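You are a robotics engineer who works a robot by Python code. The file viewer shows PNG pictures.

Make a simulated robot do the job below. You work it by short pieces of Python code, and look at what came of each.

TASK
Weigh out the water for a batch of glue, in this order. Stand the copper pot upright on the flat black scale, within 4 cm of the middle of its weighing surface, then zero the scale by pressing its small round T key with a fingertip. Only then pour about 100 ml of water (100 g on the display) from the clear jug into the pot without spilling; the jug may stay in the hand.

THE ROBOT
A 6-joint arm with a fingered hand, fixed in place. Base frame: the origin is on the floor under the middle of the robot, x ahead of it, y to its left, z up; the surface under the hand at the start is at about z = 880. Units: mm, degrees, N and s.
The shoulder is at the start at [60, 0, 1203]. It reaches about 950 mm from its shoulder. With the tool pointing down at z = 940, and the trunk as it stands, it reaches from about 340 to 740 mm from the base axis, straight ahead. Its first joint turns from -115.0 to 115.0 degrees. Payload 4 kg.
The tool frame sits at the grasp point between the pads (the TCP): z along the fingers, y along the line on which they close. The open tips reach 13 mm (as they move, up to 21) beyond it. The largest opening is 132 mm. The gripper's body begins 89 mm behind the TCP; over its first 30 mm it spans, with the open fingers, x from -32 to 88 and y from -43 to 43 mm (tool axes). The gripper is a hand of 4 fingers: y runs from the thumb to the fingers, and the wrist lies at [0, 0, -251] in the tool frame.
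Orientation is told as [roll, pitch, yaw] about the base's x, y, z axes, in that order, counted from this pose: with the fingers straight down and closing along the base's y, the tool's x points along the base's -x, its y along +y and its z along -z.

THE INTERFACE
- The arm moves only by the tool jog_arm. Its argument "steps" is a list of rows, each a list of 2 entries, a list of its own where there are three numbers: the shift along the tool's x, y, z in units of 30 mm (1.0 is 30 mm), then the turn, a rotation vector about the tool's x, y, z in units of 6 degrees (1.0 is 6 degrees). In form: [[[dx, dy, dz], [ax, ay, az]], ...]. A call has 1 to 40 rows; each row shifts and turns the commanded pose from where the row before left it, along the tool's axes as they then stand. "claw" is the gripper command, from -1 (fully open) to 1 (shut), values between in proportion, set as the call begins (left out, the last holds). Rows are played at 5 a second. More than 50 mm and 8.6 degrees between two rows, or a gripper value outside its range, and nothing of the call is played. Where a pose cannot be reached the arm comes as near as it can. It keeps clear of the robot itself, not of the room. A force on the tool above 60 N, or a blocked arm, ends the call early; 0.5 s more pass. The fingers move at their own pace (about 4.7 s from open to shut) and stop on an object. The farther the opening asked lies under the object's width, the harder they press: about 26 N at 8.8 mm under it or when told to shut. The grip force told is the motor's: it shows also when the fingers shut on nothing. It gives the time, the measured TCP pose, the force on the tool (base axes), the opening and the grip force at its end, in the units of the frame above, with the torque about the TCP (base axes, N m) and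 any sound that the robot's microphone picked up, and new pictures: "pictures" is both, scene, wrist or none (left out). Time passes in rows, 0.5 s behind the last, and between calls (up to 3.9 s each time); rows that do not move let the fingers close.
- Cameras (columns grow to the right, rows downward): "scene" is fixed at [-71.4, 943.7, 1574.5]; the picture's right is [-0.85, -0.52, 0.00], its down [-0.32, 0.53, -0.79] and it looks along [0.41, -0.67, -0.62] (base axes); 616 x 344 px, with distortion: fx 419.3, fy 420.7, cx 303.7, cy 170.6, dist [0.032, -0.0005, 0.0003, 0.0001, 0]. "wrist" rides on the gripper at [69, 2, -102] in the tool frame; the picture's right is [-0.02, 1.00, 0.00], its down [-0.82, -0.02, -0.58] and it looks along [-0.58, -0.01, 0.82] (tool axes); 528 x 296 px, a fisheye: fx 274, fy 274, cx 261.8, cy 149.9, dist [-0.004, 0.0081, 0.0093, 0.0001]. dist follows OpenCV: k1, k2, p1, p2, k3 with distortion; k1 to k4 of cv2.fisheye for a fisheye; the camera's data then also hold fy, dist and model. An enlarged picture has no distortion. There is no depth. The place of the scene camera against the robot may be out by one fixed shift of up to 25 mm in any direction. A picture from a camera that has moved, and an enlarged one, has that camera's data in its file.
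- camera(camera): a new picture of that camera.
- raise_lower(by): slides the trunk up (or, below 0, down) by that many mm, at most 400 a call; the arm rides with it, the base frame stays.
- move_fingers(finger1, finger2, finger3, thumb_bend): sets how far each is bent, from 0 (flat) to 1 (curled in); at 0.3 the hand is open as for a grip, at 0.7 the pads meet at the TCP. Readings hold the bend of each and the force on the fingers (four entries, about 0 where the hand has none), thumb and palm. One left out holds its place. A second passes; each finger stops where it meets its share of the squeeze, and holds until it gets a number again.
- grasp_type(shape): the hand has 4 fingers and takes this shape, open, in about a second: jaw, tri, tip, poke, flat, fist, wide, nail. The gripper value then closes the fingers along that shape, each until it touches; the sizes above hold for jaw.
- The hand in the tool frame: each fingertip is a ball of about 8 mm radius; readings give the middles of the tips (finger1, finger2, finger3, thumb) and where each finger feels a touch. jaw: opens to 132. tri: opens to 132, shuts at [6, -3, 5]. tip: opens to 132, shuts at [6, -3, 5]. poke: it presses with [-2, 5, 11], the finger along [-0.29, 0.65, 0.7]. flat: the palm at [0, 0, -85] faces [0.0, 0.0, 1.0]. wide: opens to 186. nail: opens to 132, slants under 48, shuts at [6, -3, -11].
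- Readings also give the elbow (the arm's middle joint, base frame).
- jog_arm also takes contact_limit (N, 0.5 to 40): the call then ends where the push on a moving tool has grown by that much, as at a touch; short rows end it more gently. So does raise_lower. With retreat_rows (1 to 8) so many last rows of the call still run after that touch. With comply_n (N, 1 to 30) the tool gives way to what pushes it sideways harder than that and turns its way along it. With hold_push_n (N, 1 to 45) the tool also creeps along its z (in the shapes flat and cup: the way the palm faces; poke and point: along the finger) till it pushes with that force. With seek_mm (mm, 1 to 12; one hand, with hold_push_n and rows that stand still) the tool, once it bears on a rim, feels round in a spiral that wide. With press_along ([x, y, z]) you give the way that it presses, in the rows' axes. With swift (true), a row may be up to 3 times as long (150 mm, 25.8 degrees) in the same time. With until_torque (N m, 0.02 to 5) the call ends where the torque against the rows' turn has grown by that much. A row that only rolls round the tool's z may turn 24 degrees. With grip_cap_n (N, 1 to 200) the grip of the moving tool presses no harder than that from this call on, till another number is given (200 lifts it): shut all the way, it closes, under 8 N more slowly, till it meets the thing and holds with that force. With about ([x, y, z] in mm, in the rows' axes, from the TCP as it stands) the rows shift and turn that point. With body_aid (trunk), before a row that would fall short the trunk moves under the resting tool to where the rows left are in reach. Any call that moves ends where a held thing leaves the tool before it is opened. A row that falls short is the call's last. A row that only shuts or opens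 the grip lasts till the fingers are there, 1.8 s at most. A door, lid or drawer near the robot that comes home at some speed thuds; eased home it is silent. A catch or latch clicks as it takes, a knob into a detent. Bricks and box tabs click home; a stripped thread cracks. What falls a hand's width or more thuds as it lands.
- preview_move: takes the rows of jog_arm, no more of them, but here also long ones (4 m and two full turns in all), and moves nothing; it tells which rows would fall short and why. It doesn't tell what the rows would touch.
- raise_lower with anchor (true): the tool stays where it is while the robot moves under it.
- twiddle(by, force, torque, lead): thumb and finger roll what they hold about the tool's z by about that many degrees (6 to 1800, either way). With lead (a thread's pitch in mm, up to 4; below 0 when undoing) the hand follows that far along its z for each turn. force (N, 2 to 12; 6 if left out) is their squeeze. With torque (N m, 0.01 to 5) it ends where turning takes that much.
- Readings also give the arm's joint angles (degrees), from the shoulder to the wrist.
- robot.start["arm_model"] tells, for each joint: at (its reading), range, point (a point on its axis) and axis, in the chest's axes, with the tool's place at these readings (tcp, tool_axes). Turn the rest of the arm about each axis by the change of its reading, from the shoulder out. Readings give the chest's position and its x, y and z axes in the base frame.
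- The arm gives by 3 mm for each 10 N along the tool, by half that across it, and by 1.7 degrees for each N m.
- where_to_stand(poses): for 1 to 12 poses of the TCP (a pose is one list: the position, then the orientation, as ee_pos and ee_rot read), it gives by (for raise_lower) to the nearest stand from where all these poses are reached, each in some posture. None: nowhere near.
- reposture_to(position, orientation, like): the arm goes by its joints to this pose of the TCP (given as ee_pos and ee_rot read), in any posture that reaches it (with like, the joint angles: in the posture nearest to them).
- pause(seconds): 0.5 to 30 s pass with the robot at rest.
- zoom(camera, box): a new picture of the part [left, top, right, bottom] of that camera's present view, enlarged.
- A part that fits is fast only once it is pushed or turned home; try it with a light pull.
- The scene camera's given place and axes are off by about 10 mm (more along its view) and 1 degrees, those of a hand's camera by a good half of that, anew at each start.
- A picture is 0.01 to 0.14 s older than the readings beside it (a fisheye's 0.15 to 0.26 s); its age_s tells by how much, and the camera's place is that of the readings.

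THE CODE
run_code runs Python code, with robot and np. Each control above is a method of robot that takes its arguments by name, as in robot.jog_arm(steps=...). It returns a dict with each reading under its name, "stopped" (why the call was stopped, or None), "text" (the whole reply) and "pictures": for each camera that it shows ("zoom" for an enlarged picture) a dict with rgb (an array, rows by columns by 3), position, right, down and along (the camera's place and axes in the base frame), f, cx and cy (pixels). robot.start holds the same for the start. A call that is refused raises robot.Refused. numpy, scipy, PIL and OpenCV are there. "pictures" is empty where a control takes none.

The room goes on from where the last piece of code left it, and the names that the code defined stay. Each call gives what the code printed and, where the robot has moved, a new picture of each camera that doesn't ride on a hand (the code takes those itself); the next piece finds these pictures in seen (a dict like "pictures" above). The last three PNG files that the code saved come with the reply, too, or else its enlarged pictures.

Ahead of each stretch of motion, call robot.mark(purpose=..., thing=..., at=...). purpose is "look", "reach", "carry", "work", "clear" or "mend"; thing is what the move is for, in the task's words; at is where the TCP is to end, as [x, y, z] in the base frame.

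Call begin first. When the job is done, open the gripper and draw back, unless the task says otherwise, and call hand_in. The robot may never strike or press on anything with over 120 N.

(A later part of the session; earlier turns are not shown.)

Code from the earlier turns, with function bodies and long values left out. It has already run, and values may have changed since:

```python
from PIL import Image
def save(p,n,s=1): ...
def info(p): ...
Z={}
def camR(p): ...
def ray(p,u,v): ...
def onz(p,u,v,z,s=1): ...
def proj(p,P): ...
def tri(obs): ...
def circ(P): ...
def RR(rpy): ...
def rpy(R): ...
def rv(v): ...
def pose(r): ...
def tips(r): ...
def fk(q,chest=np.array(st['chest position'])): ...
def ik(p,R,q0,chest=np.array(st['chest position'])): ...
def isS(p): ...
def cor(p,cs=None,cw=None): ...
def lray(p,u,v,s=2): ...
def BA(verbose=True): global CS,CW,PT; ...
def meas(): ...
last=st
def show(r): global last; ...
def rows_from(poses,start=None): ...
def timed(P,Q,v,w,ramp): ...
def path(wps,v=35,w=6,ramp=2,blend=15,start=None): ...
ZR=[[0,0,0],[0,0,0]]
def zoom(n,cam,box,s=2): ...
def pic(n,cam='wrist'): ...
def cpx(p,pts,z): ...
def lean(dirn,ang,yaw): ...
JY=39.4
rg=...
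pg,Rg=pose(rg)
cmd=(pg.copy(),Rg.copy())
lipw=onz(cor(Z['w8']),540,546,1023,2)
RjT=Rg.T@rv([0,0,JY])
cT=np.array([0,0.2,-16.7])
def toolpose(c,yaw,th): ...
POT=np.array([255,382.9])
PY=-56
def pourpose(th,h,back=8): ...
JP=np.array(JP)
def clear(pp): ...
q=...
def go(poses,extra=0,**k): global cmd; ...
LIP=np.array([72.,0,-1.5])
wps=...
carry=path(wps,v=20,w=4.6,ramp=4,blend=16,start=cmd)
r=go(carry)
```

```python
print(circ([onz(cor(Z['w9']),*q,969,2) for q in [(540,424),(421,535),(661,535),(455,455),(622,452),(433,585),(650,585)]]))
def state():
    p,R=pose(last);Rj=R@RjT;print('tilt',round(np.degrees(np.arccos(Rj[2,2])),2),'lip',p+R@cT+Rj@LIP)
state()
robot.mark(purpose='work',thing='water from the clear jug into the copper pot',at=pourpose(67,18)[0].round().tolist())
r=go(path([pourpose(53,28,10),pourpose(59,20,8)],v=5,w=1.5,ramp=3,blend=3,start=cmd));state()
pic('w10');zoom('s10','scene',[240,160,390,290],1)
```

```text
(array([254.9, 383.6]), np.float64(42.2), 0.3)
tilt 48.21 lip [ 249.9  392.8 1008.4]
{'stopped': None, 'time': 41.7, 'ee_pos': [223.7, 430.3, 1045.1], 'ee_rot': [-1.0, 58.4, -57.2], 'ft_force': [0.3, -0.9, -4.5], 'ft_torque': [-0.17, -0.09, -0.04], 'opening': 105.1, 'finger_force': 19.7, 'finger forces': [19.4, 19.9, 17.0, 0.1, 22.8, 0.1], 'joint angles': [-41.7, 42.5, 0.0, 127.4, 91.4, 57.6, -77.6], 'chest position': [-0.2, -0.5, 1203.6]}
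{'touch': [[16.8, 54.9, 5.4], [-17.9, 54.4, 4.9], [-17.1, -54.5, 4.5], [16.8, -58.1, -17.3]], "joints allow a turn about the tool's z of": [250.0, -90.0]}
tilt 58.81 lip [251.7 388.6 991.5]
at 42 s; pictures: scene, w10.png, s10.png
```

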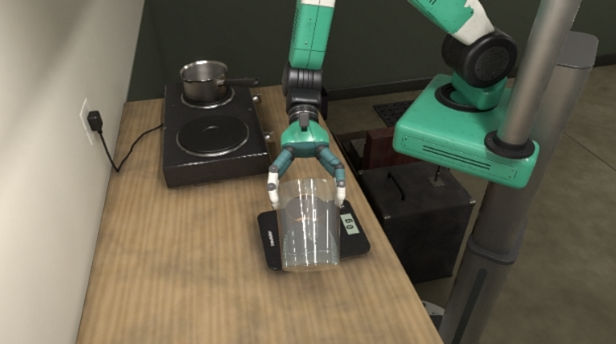

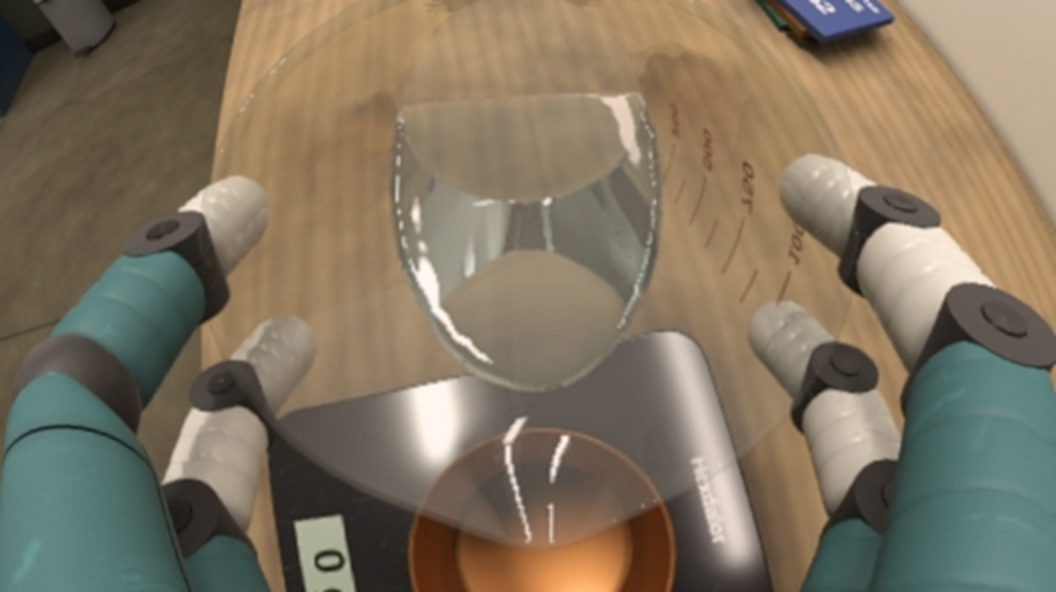

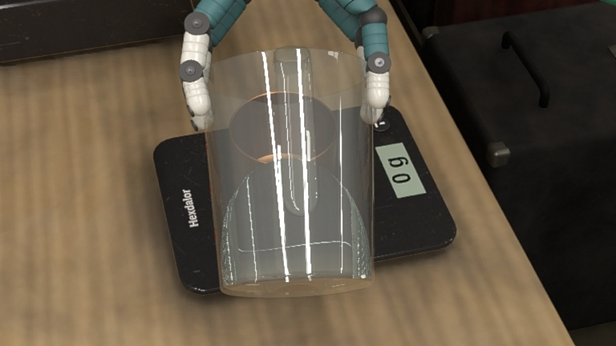

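```python
def tilt(th,w=.6,ramp=1,extra=0,h=17,back=9):
    r=go(path([pourpose(th,h,back)],v=5,w=w,ramp=ramp,start=cmd),extra=extra);state();return r
def look():
    pic('wn');zoom('sn','scene',[240,160,390,290],1)
tilt(64);look()
```

```text
{'stopped': None, 'time': 44.5, 'ee_pos': [225.7, 426.9, 1045.4], 'ee_rot': [-1.5, 63.5, -57.6], 'ft_force': [-0.3, -0.6, -3.6], 'ft_torque': [-0.18, -0.12, -0.03], 'opening': 105.1, 'finger_force': 19.9, 'finger forces': [19.3, 20.0, 17.0, 0.0, 22.8, 0.1], 'joint angles': [-39.5, 45.4, 0.0, 127.4, 91.8, 63.2, -81.2], 'chest position': [-0.3, -0.4, 1203.6]}
{'touch': [[16.3, 55.3, 4.6], [-18.0, 54.8, 5.3], [-16.8, -53.5, 4.6], [17.0, -57.2, -17.3]], "joints allow a turn about the tool's z of": [250.0, -90.0]}
tilt 63.91 lip [250.9 389.3 987.5]
at 45 s; pictures: scene, wn.png, sn.png
```

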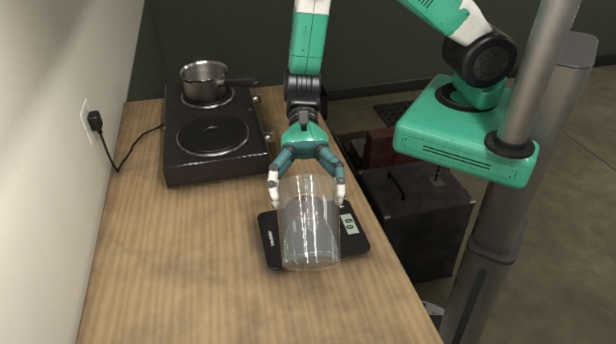

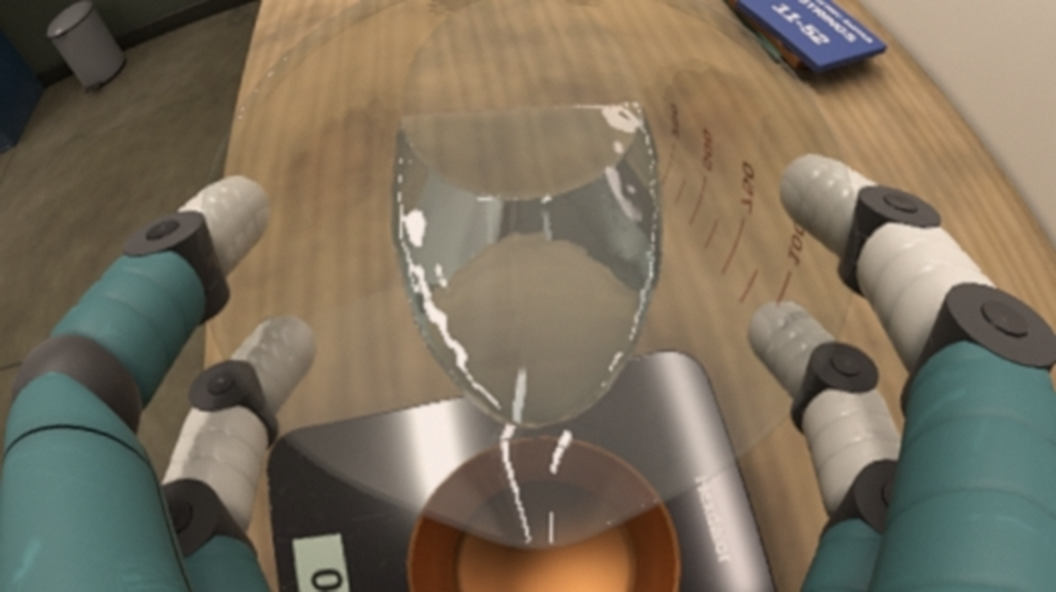

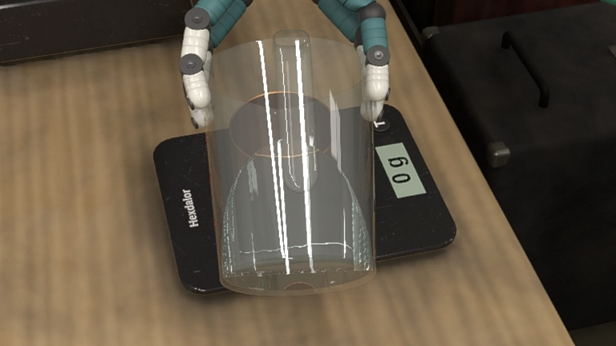

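```python
tilt(67.5,w=.5);look()
```

```text
{'stopped': None, 'time': 46.9, 'ee_pos': [228.4, 424.8, 1047.9], 'ee_rot': [-1.2, 67.2, -57.3], 'ft_force': [1.1, 0.4, -3.1], 'ft_torque': [-0.17, -0.09, -0.03], 'opening': 105.4, 'finger_force': 19.8, 'finger forces': [19.8, 19.4, 16.7, 0.0, 21.8, 0.0], 'joint angles': [-38.0, 47.3, 0.0, 127.3, 91.7, 67.0, -83.6], 'chest position': [-0.4, -0.5, 1203.6]}
{'touch': [[17.0, 55.1, 5.0], [-18.1, 55.0, 5.2], [-16.7, -53.6, 5.0], [17.9, -56.3, -16.8]], "joints allow a turn about the tool's z of": [250.0, -90.0]}
tilt 67.61 lip [251.6 390.5 987.2]
at 48 s; pictures: scene, wn.png, sn.png
```

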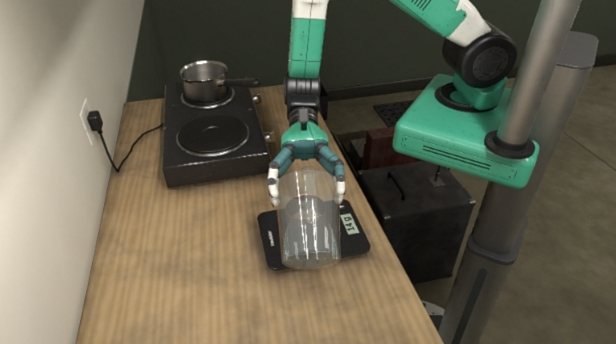

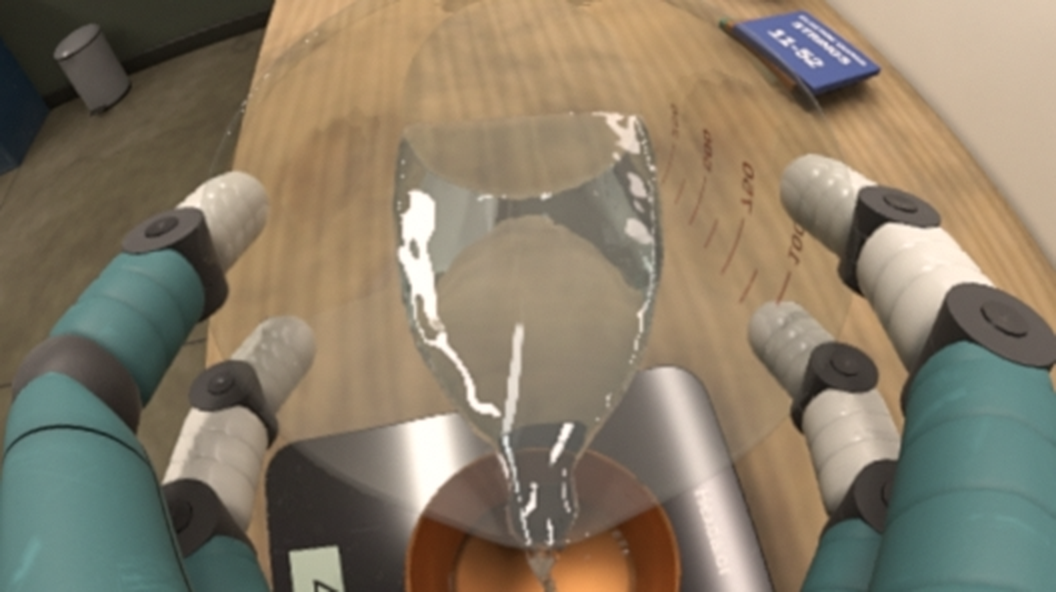

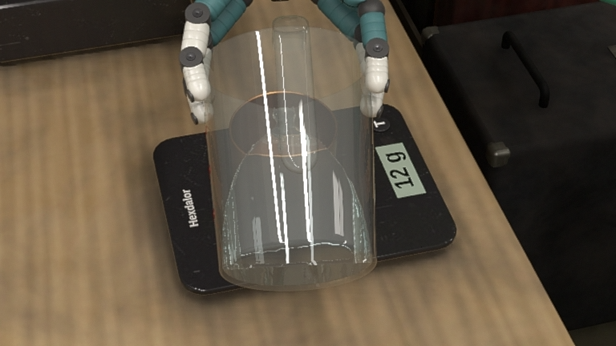

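```python
def disp():
    r=robot.zoom(camera='scene',box=[320,205,380,243]);im=r['pictures']['zoom']['rgb'];print('t',r.get('time'));return np.rot90(im[:,180:440],-1)
a=disp();tilt(69.4,w=.35);b=disp();pic('wn');Image.fromarray(np.hstack([a,b])).save('d.png')
```

```text
t None
{'stopped': None, 'time': 53.5, 'ee_pos': [229.0, 422.2, 1049.1], 'ee_rot': [-1.3, 69.2, -57.4], 'ft_force': [0.4, -0.3, -2.6], 'ft_torque': [-0.16, -0.08, 0.01], 'opening': 105.4, 'finger_force': 20.4, 'finger forces': [19.4, 19.8, 17.0, 0.0, 22.1, 0.0], 'joint angles': [-37.2, 48.3, 0.0, 127.2, 91.5, 69.1, -84.7], 'chest position': [-0.4, -0.5, 1203.6]}
{'touch': [[16.6, 55.0, 4.9], [-17.3, 54.7, 5.0], [-17.6, -54.6, 4.6], [17.2, -56.6, -16.5]], "joints allow a turn about the tool's z of": [250.0, -80.0]}
tilt 69.61 lip [251.  389.7 987. ]
t None
at 54 s; pictures: scene, wn.png, d.png
```

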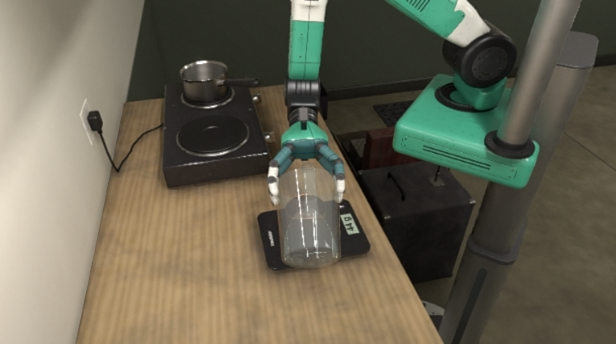

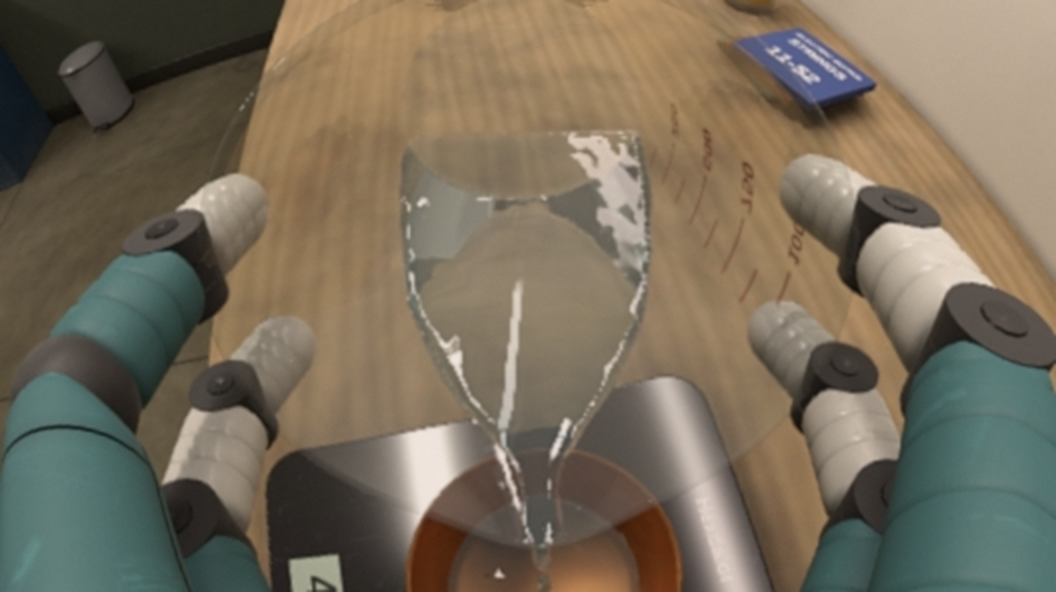

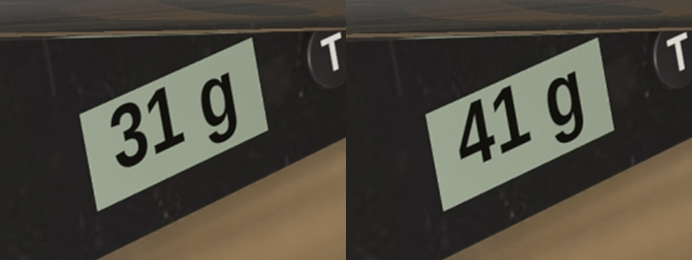

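```python
a=disp();tilt(71.0,w=.35);b=disp();pic('wn');Image.fromarray(np.hstack([a,b])).save('d.png')
```

```text
t None
{'stopped': None, 'time': 59.7, 'ee_pos': [230.2, 421.8, 1049.5], 'ee_rot': [-2.6, 70.6, -58.6], 'ft_force': [0.0, -0.7, -3.4], 'ft_torque': [-0.2, -0.06, -0.02], 'opening': 105.4, 'finger_force': 19.8, 'finger forces': [19.4, 19.9, 17.4, 0.0, 22.2, 0.1], 'joint angles': [-36.6, 49.1, 0.0, 126.8, 91.1, 70.5, -84.8], 'chest position': [-0.2, -0.5, 1203.6]}
{'touch': [[17.2, 54.9, 4.2], [-18.6, 54.9, 5.8], [-17.6, -54.7, 4.9], [16.8, -57.0, -16.3]], "joints allow a turn about the tool's z of": [250.0, -80.0]}
tilt 71.02 lip [251.  390.3 986.5]
t None
at 60 s; pictures: scene, wn.png, d.png
```

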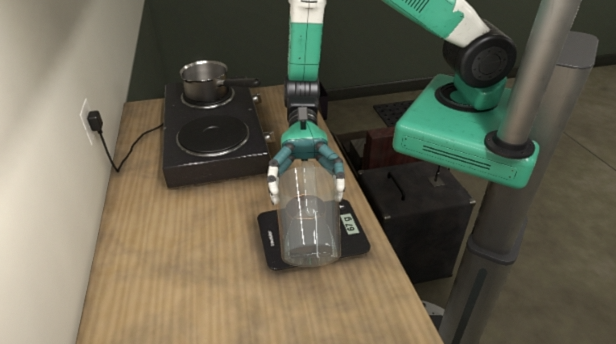

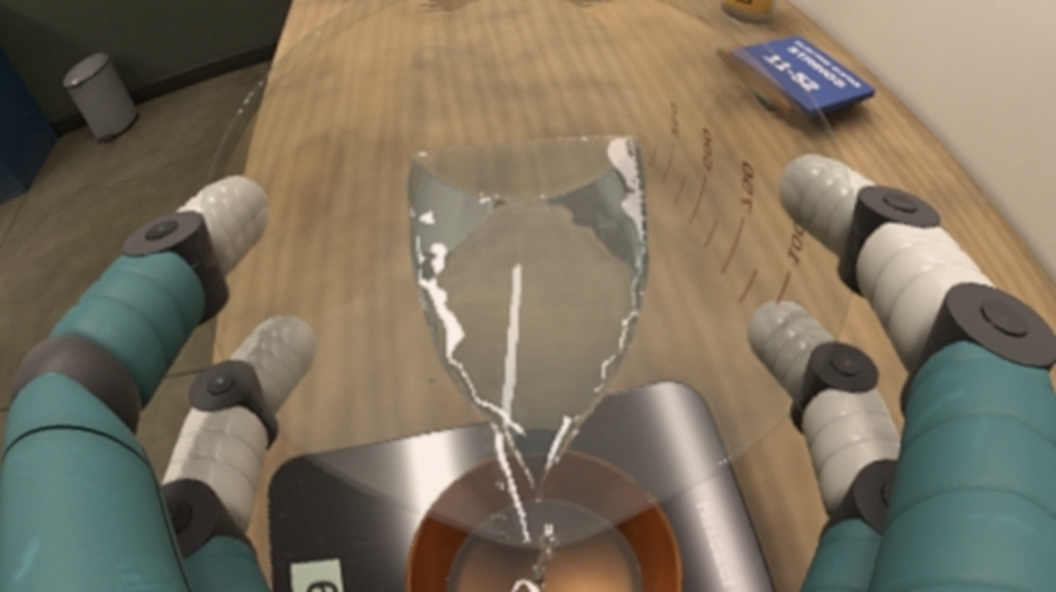

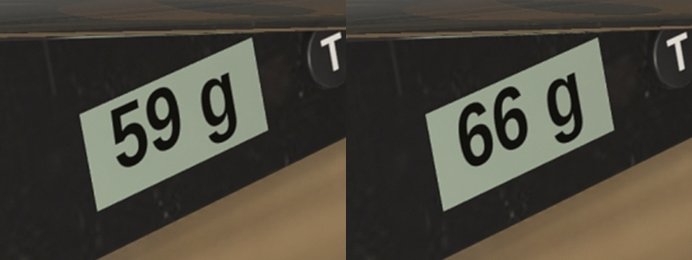

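```python
a=disp();tilt(72.5,w=.35);b=disp();pic('wn');Image.fromarray(np.hstack([a,b])).save('d.png')
```

```text
t None
{'stopped': None, 'time': 65.6, 'ee_pos': [230.6, 419.5, 1051.7], 'ee_rot': [-2.4, 72.0, -58.5], 'ft_force': [-0.8, 0.2, -2.7], 'ft_torque': [-0.16, -0.12, -0.02], 'opening': 105.4, 'finger_force': 20.2, 'finger forces': [19.4, 19.9, 17.4, 0.0, 22.1, 0.0], 'joint angles': [-36.0, 49.8, 0.0, 126.9, 90.9, 71.9, -85.7], 'chest position': [-0.5, -0.6, 1203.6]}
{'touch': [[17.7, 54.6, 4.7], [-17.3, 55.6, 5.4], [-16.6, -55.0, 4.8], [17.1, -58.0, -16.4]], "joints allow a turn about the tool's z of": [250.0, -80.0]}
tilt 72.42 lip [250.6 389.3 987.8]
t None
at 66 s; pictures: scene, wn.png, d.png
```

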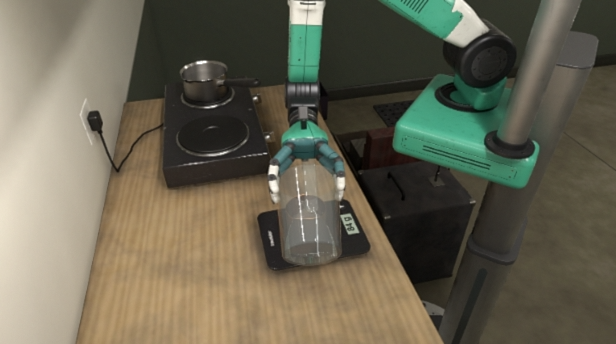

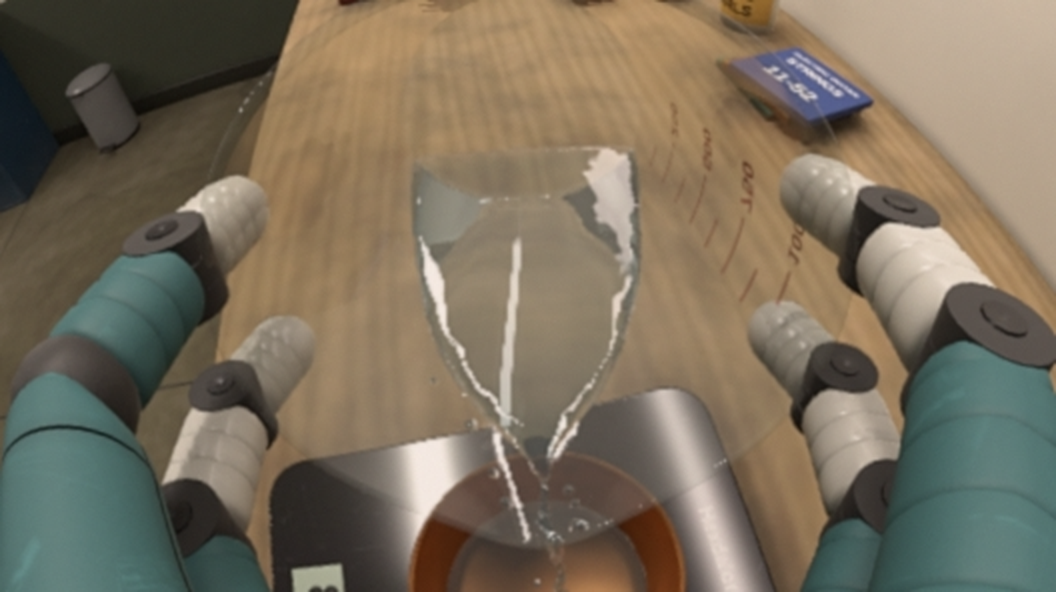

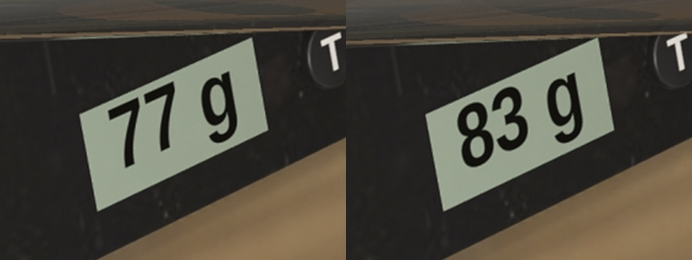

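```python
a=disp();tilt(72.9,w=.3);b=disp();pic('wn');Image.fromarray(np.hstack([a,b])).save('d.png')
```

```text
t None
{'stopped': None, 'time': 70.8, 'ee_pos': [232.1, 419.6, 1051.2], 'ee_rot': [-2.5, 72.5, -58.6], 'ft_force': [-0.5, 0.0, -2.4], 'ft_torque': [-0.15, -0.07, 0.02], 'opening': 105.4, 'finger_force': 20.4, 'finger forces': [19.4, 20.0, 17.4, 0.1, 22.1, 0.0], 'joint angles': [-35.9, 50.1, 0.0, 126.8, 90.8, 72.4, -85.9], 'chest position': [-0.3, -0.6, 1203.6]}
{'touch': [[16.9, 55.7, 5.1], [-18.0, 55.3, 4.8], [-16.8, -55.2, 5.5], [16.0, -57.1, -17.2]], "joints allow a turn about the tool's z of": [250.0, -80.0]}
tilt 72.92 lip [251.8 389.9 987. ]
t None
at 71 s; pictures: scene, wn.png, d.png
```

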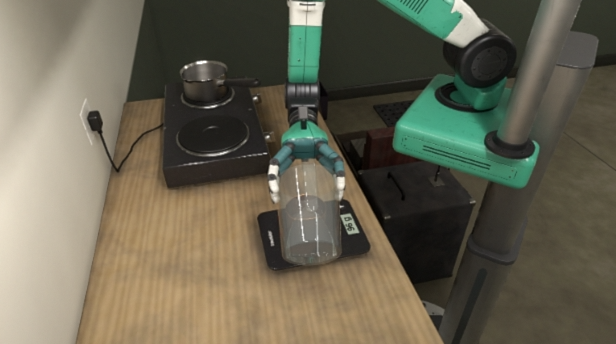

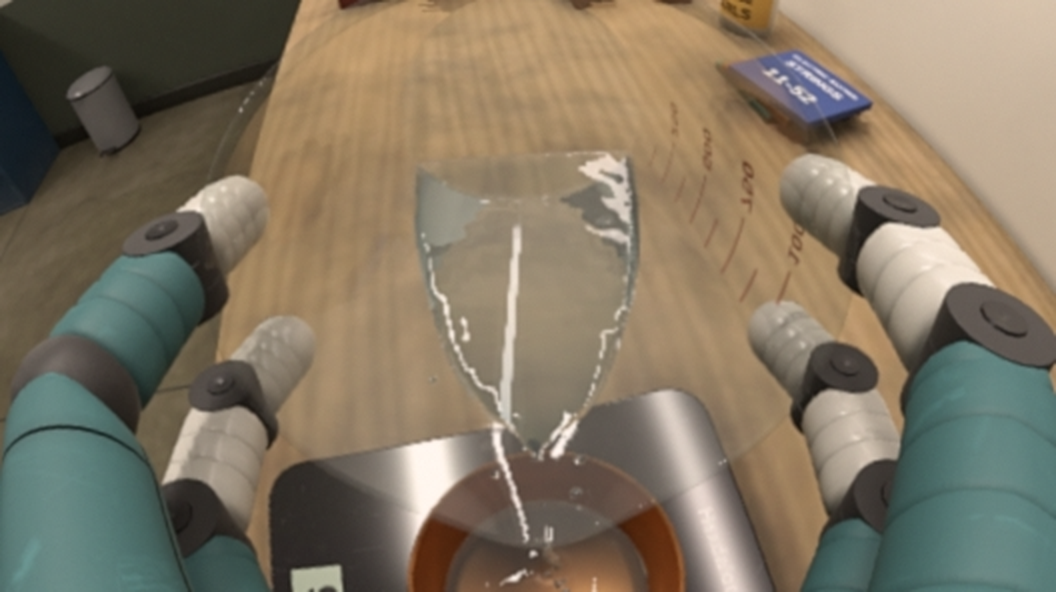

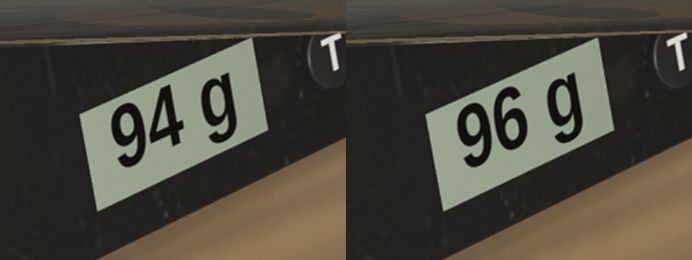

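```python
a=disp()
robot.mark(purpose='work',thing='clear jug',at=pourpose(50,34,10)[0].round().tolist())
r=go(path([pourpose(62,19,9),pourpose(50,34,10)],v=8,w=2.8,ramp=3,blend=4,start=cmd));state()
b=disp();pic('wn');Image.fromarray(np.hstack([a,b])).save('d.png');zoom('wz','wrist',[170,140,380,296])
```

```text
t None
{'stopped': None, 'time': 77.9, 'ee_pos': [219.1, 439.2, 1047.8], 'ee_rot': [-0.9, 49.7, -57.0], 'ft_force': [-0.3, -0.5, -2.3], 'ft_torque': [-0.1, -0.06, 0.03], 'opening': 105.2, 'finger_force': 19.9, 'finger forces': [19.5, 19.3, 17.5, 0.0, 21.1, 0.1], 'joint angles': [-46.5, 37.5, 0.0, 126.3, 88.1, 48.3, -67.7], 'chest position': [-0.5, -0.5, 1203.6]}
{'touch': [[16.8, 55.6, 5.2], [-17.6, 55.1, 5.0], [-16.8, -55.4, 4.3], [17.4, -56.8, -17.0]], "joints allow a turn about the tool's z of": [240.0, -100.0]}
tilt 50.11 lip [ 251.3  391.3 1002.4]
t None
at 78 s; pictures: scene, wn.png, d.png, wz.png
```

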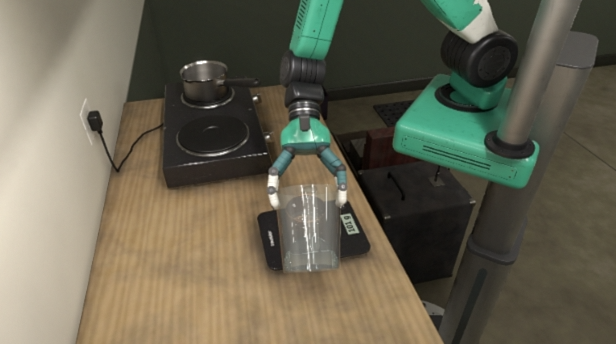

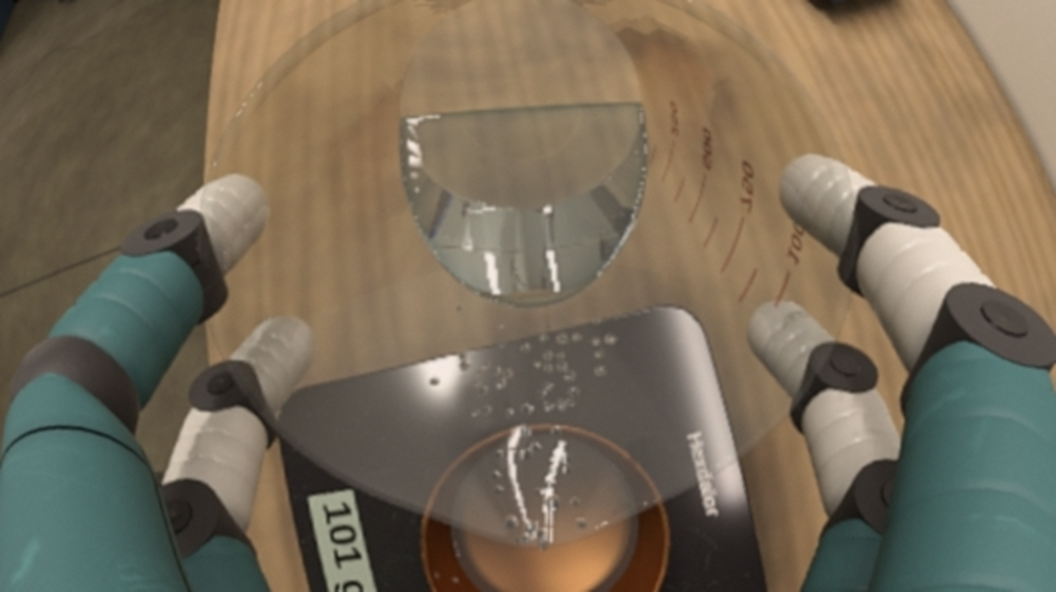

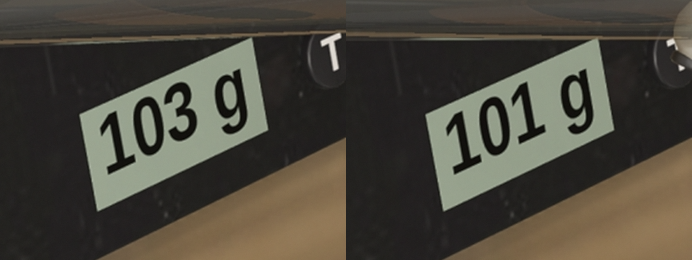

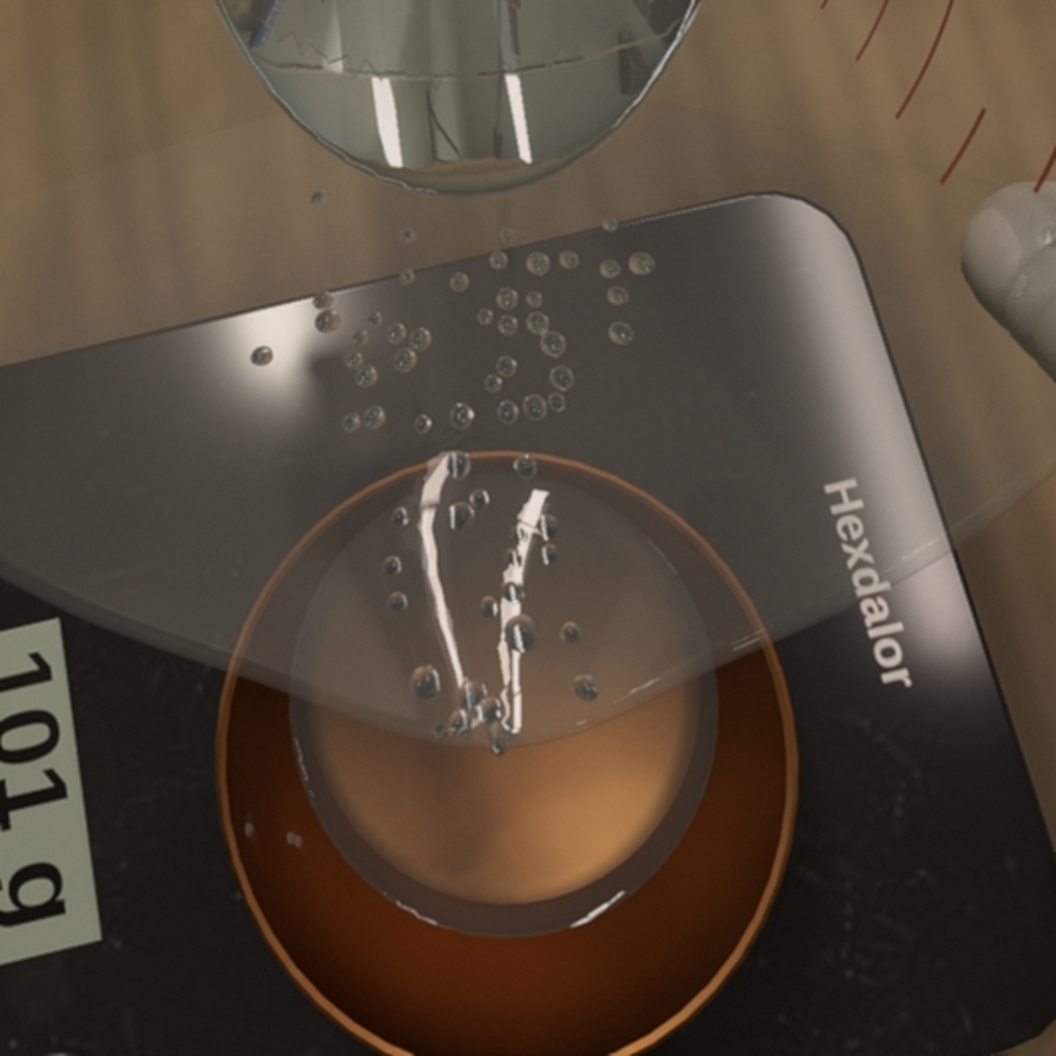

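```python
robot.mark(purpose='carry',thing='clear jug',at=pg.round().tolist())
pe=pg+[-.5,-1,0]
back=path([pourpose(40,50,19),toolpose([215,470,1087],-46,22),toolpose([285,530,1095],-12,4),(pe+[0,0,50],Rg),(pe+[0,0,6],Rg)],v=22,w=5.4,ramp=3,blend=14,start=cmd)
print(len(back),[clear(p) for p in back])
r=go(back)
if not r['stopped']:
    r=go(path([(pe-[0,0,6],Rg)],v=1.8,ramp=0,start=cmd),contact_limit=3)
pic('wn');zoom('sn','scene',[140,160,400,310])
```

```text
27 [(23, 927), (25, 926), (29, 925), (33, 925), (36, 927), (38, 929), (39, 933), (39, 935), (39, 936), (40, 938), (42, 939), (45, 941), (50, 944), (55, 946), (61, 945), (66, 944), (71, 942), (78, 940), (85, 939), (88, 937), (81, 935), (76, 933), (74, 931), (75, 918), (75, 902), (75, 891), (75, 886)]
{'stopped': None, 'time': 83.8, 'ee_pos': [389.7, 556.8, 1014.3], 'ee_rot': [0.0, -0.3, 38.7], 'ft_force': [-1.0, -0.5, -3.0], 'ft_torque': [0.0, -0.05, 0.02], 'opening': 105.3, 'finger_force': 20.0, 'finger forces': [19.5, 19.6, 17.8, 0.1, 20.8, 0.0], 'joint angles': [-59.4, 60.9, 0.0, 54.4, -0.1, 64.4, -69.3], 'chest position': [-0.2, -0.6, 1203.6]}
{'touch': [[16.9, 54.0, 5.6], [-18.1, 55.2, 5.2], [-17.0, -55.3, 5.2], [18.2, -57.3, -16.7]], "joints allow a turn about the tool's z of": [240.0, -100.0]}
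{'stopped': "stopped in row 7: the force on the tool changed by as much as was asked; the commanded pose now lies on the row's line, as far along as the tool got", 'time': 85.7, 'ee_pos': [389.0, 558.0, 1008.3], 'ee_rot': [0.1, -0.3, 38.7], 'ft_force': [-0.6, 0.3, -2.1], 'ft_torque': [0.07, 0.03, 0.02], 'opening': 105.3, 'finger_force': 19.4, 'finger forces': [19.3, 19.4, 17.7, 0.0, 20.6, 0.0], 'joint angles': [-59.4, 61.2, 0.0, 54.9, 0.0, 63.5, -69.3], 'chest position': [-0.3, -0.6, 1203.5]}
{'touch': [[16.8, 54.9, 5.4], [-18.2, 54.6, 4.8], [-16.7, -55.0, 4.5], [18.4, -57.4, -16.8]], "joints allow a turn about the tool's z of": [240.0, -100.0], 'stopped in row 7': "the force on the tool changed by as much as was asked; the commanded pose now lies on the row's line, as far along as the tool got"}
at 86 s; pictures: scene, wn.png, sn.png
```

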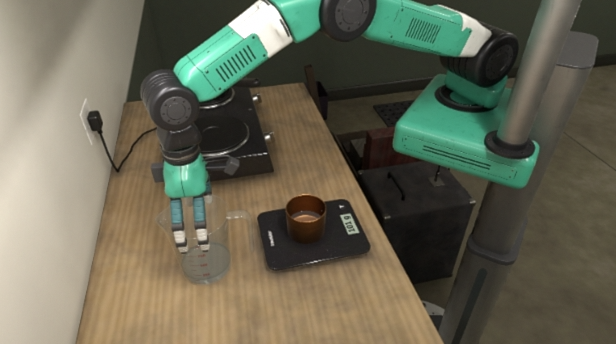

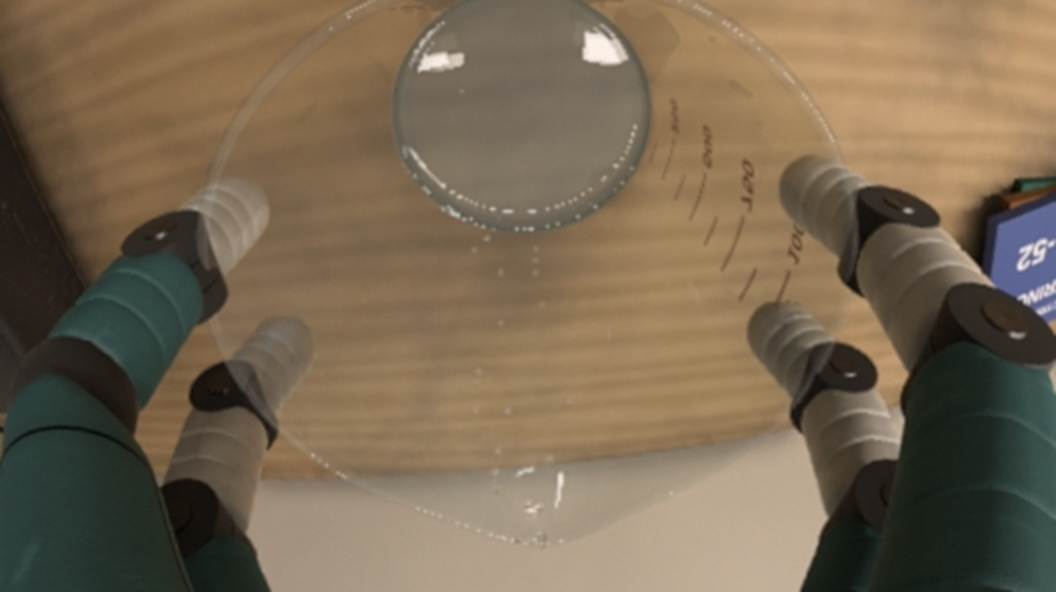

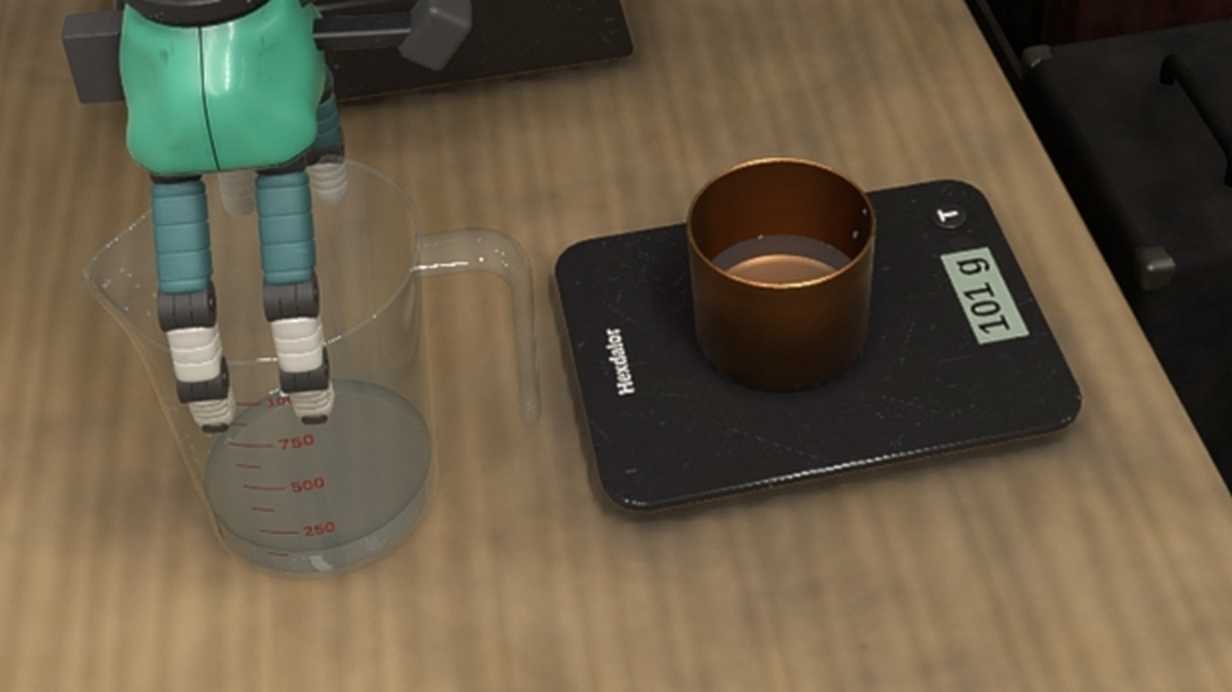

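```python
p,R=cmd
robot.mark(purpose='clear',thing='clear jug',at=(p+[-18,-28,125]).round().tolist())
r=robot.jog_arm(steps=[ZR]*2,claw=-1);show(r)
if r['opening']>127 and max(r['finger forces'])<1:
    r=go(path([(p+[0,0,65],R),(p+[-18,-28,125],R)],v=22,ramp=2,blend=10,start=cmd))
pic('wn');zoom('sn','scene',[140,160,400,310])
```

```text
{'stopped': None, 'time': 87.0, 'ee_pos': [389.0, 558.0, 1008.3], 'ee_rot': [0.0, -0.3, 38.7], 'ft_force': [-0.8, 0.0, 0.7], 'ft_torque': [-0.01, 0.05, -0.03], 'opening': 131.4, 'finger_force': 0.1, 'finger forces': [0.0, 0.0, 0.0, 0.0, 0.0, 0.0], 'joint angles': [-59.5, 61.3, 0.0, 54.7, -0.1, 63.7, -69.2], 'chest position': [-0.4, -0.7, 1203.6]}
{'mean force': [-0.16, -0.38, -0.13], "joints allow a turn about the tool's z of": [240.0, -100.0]}
{'stopped': None, 'time': 89.3, 'ee_pos': [371.1, 529.1, 1132.7], 'ee_rot': [0.1, 0.0, 39.1], 'ft_force': [-1.1, -0.7, -1.1], 'ft_torque': [-0.02, 0.01, -0.03], 'opening': 131.4, 'finger_force': 0.0, 'finger forces': [0.0, 0.1, 0.1, 0.0, 0.0, 0.1], 'joint angles': [-59.4, 48.1, 0.0, 58.7, 0.1, 73.1, -69.9], 'chest position': [-0.5, -0.8, 1203.6]}
{"joints allow a turn about the tool's z of": [240.0, -100.0]}
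at 89 s; pictures: scene, wn.png, sn.png
```

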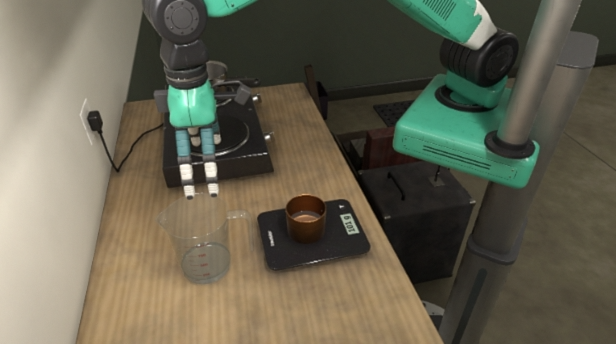

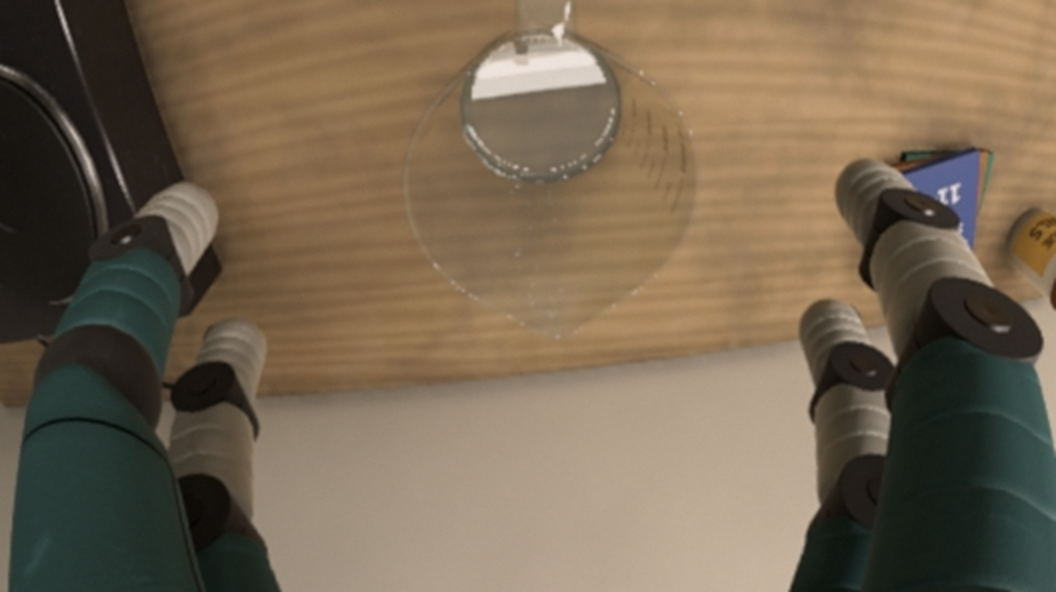

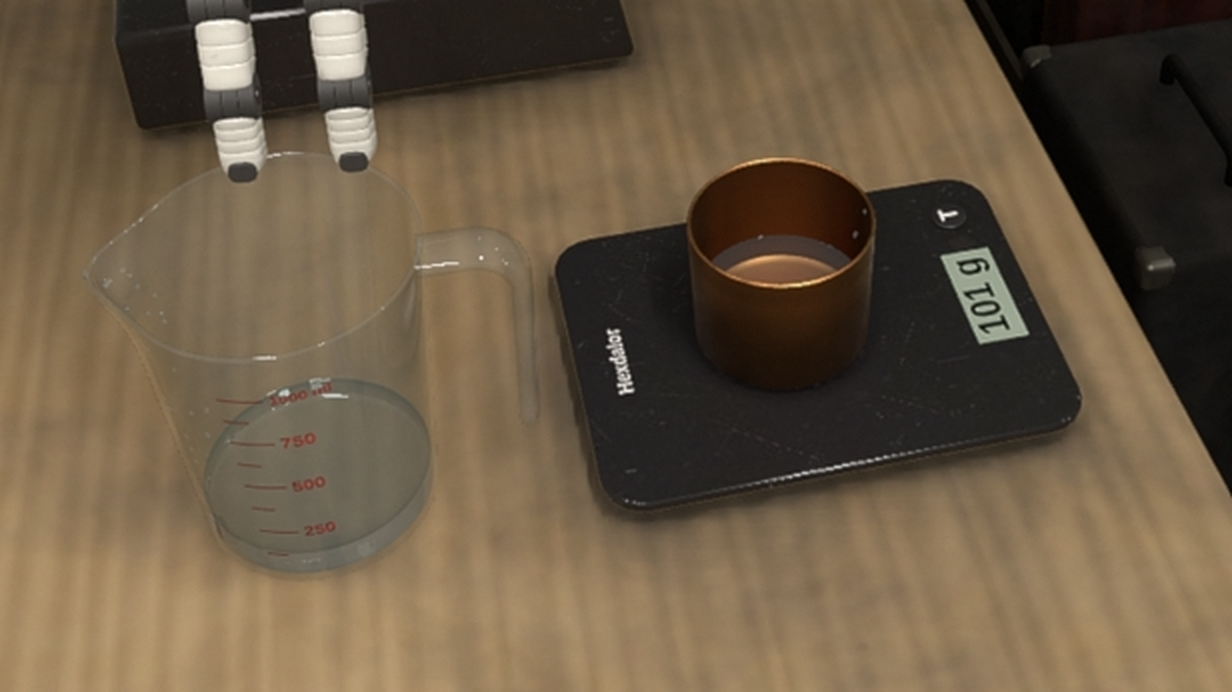

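Request:
hand_in()

```text
Handed in.
```

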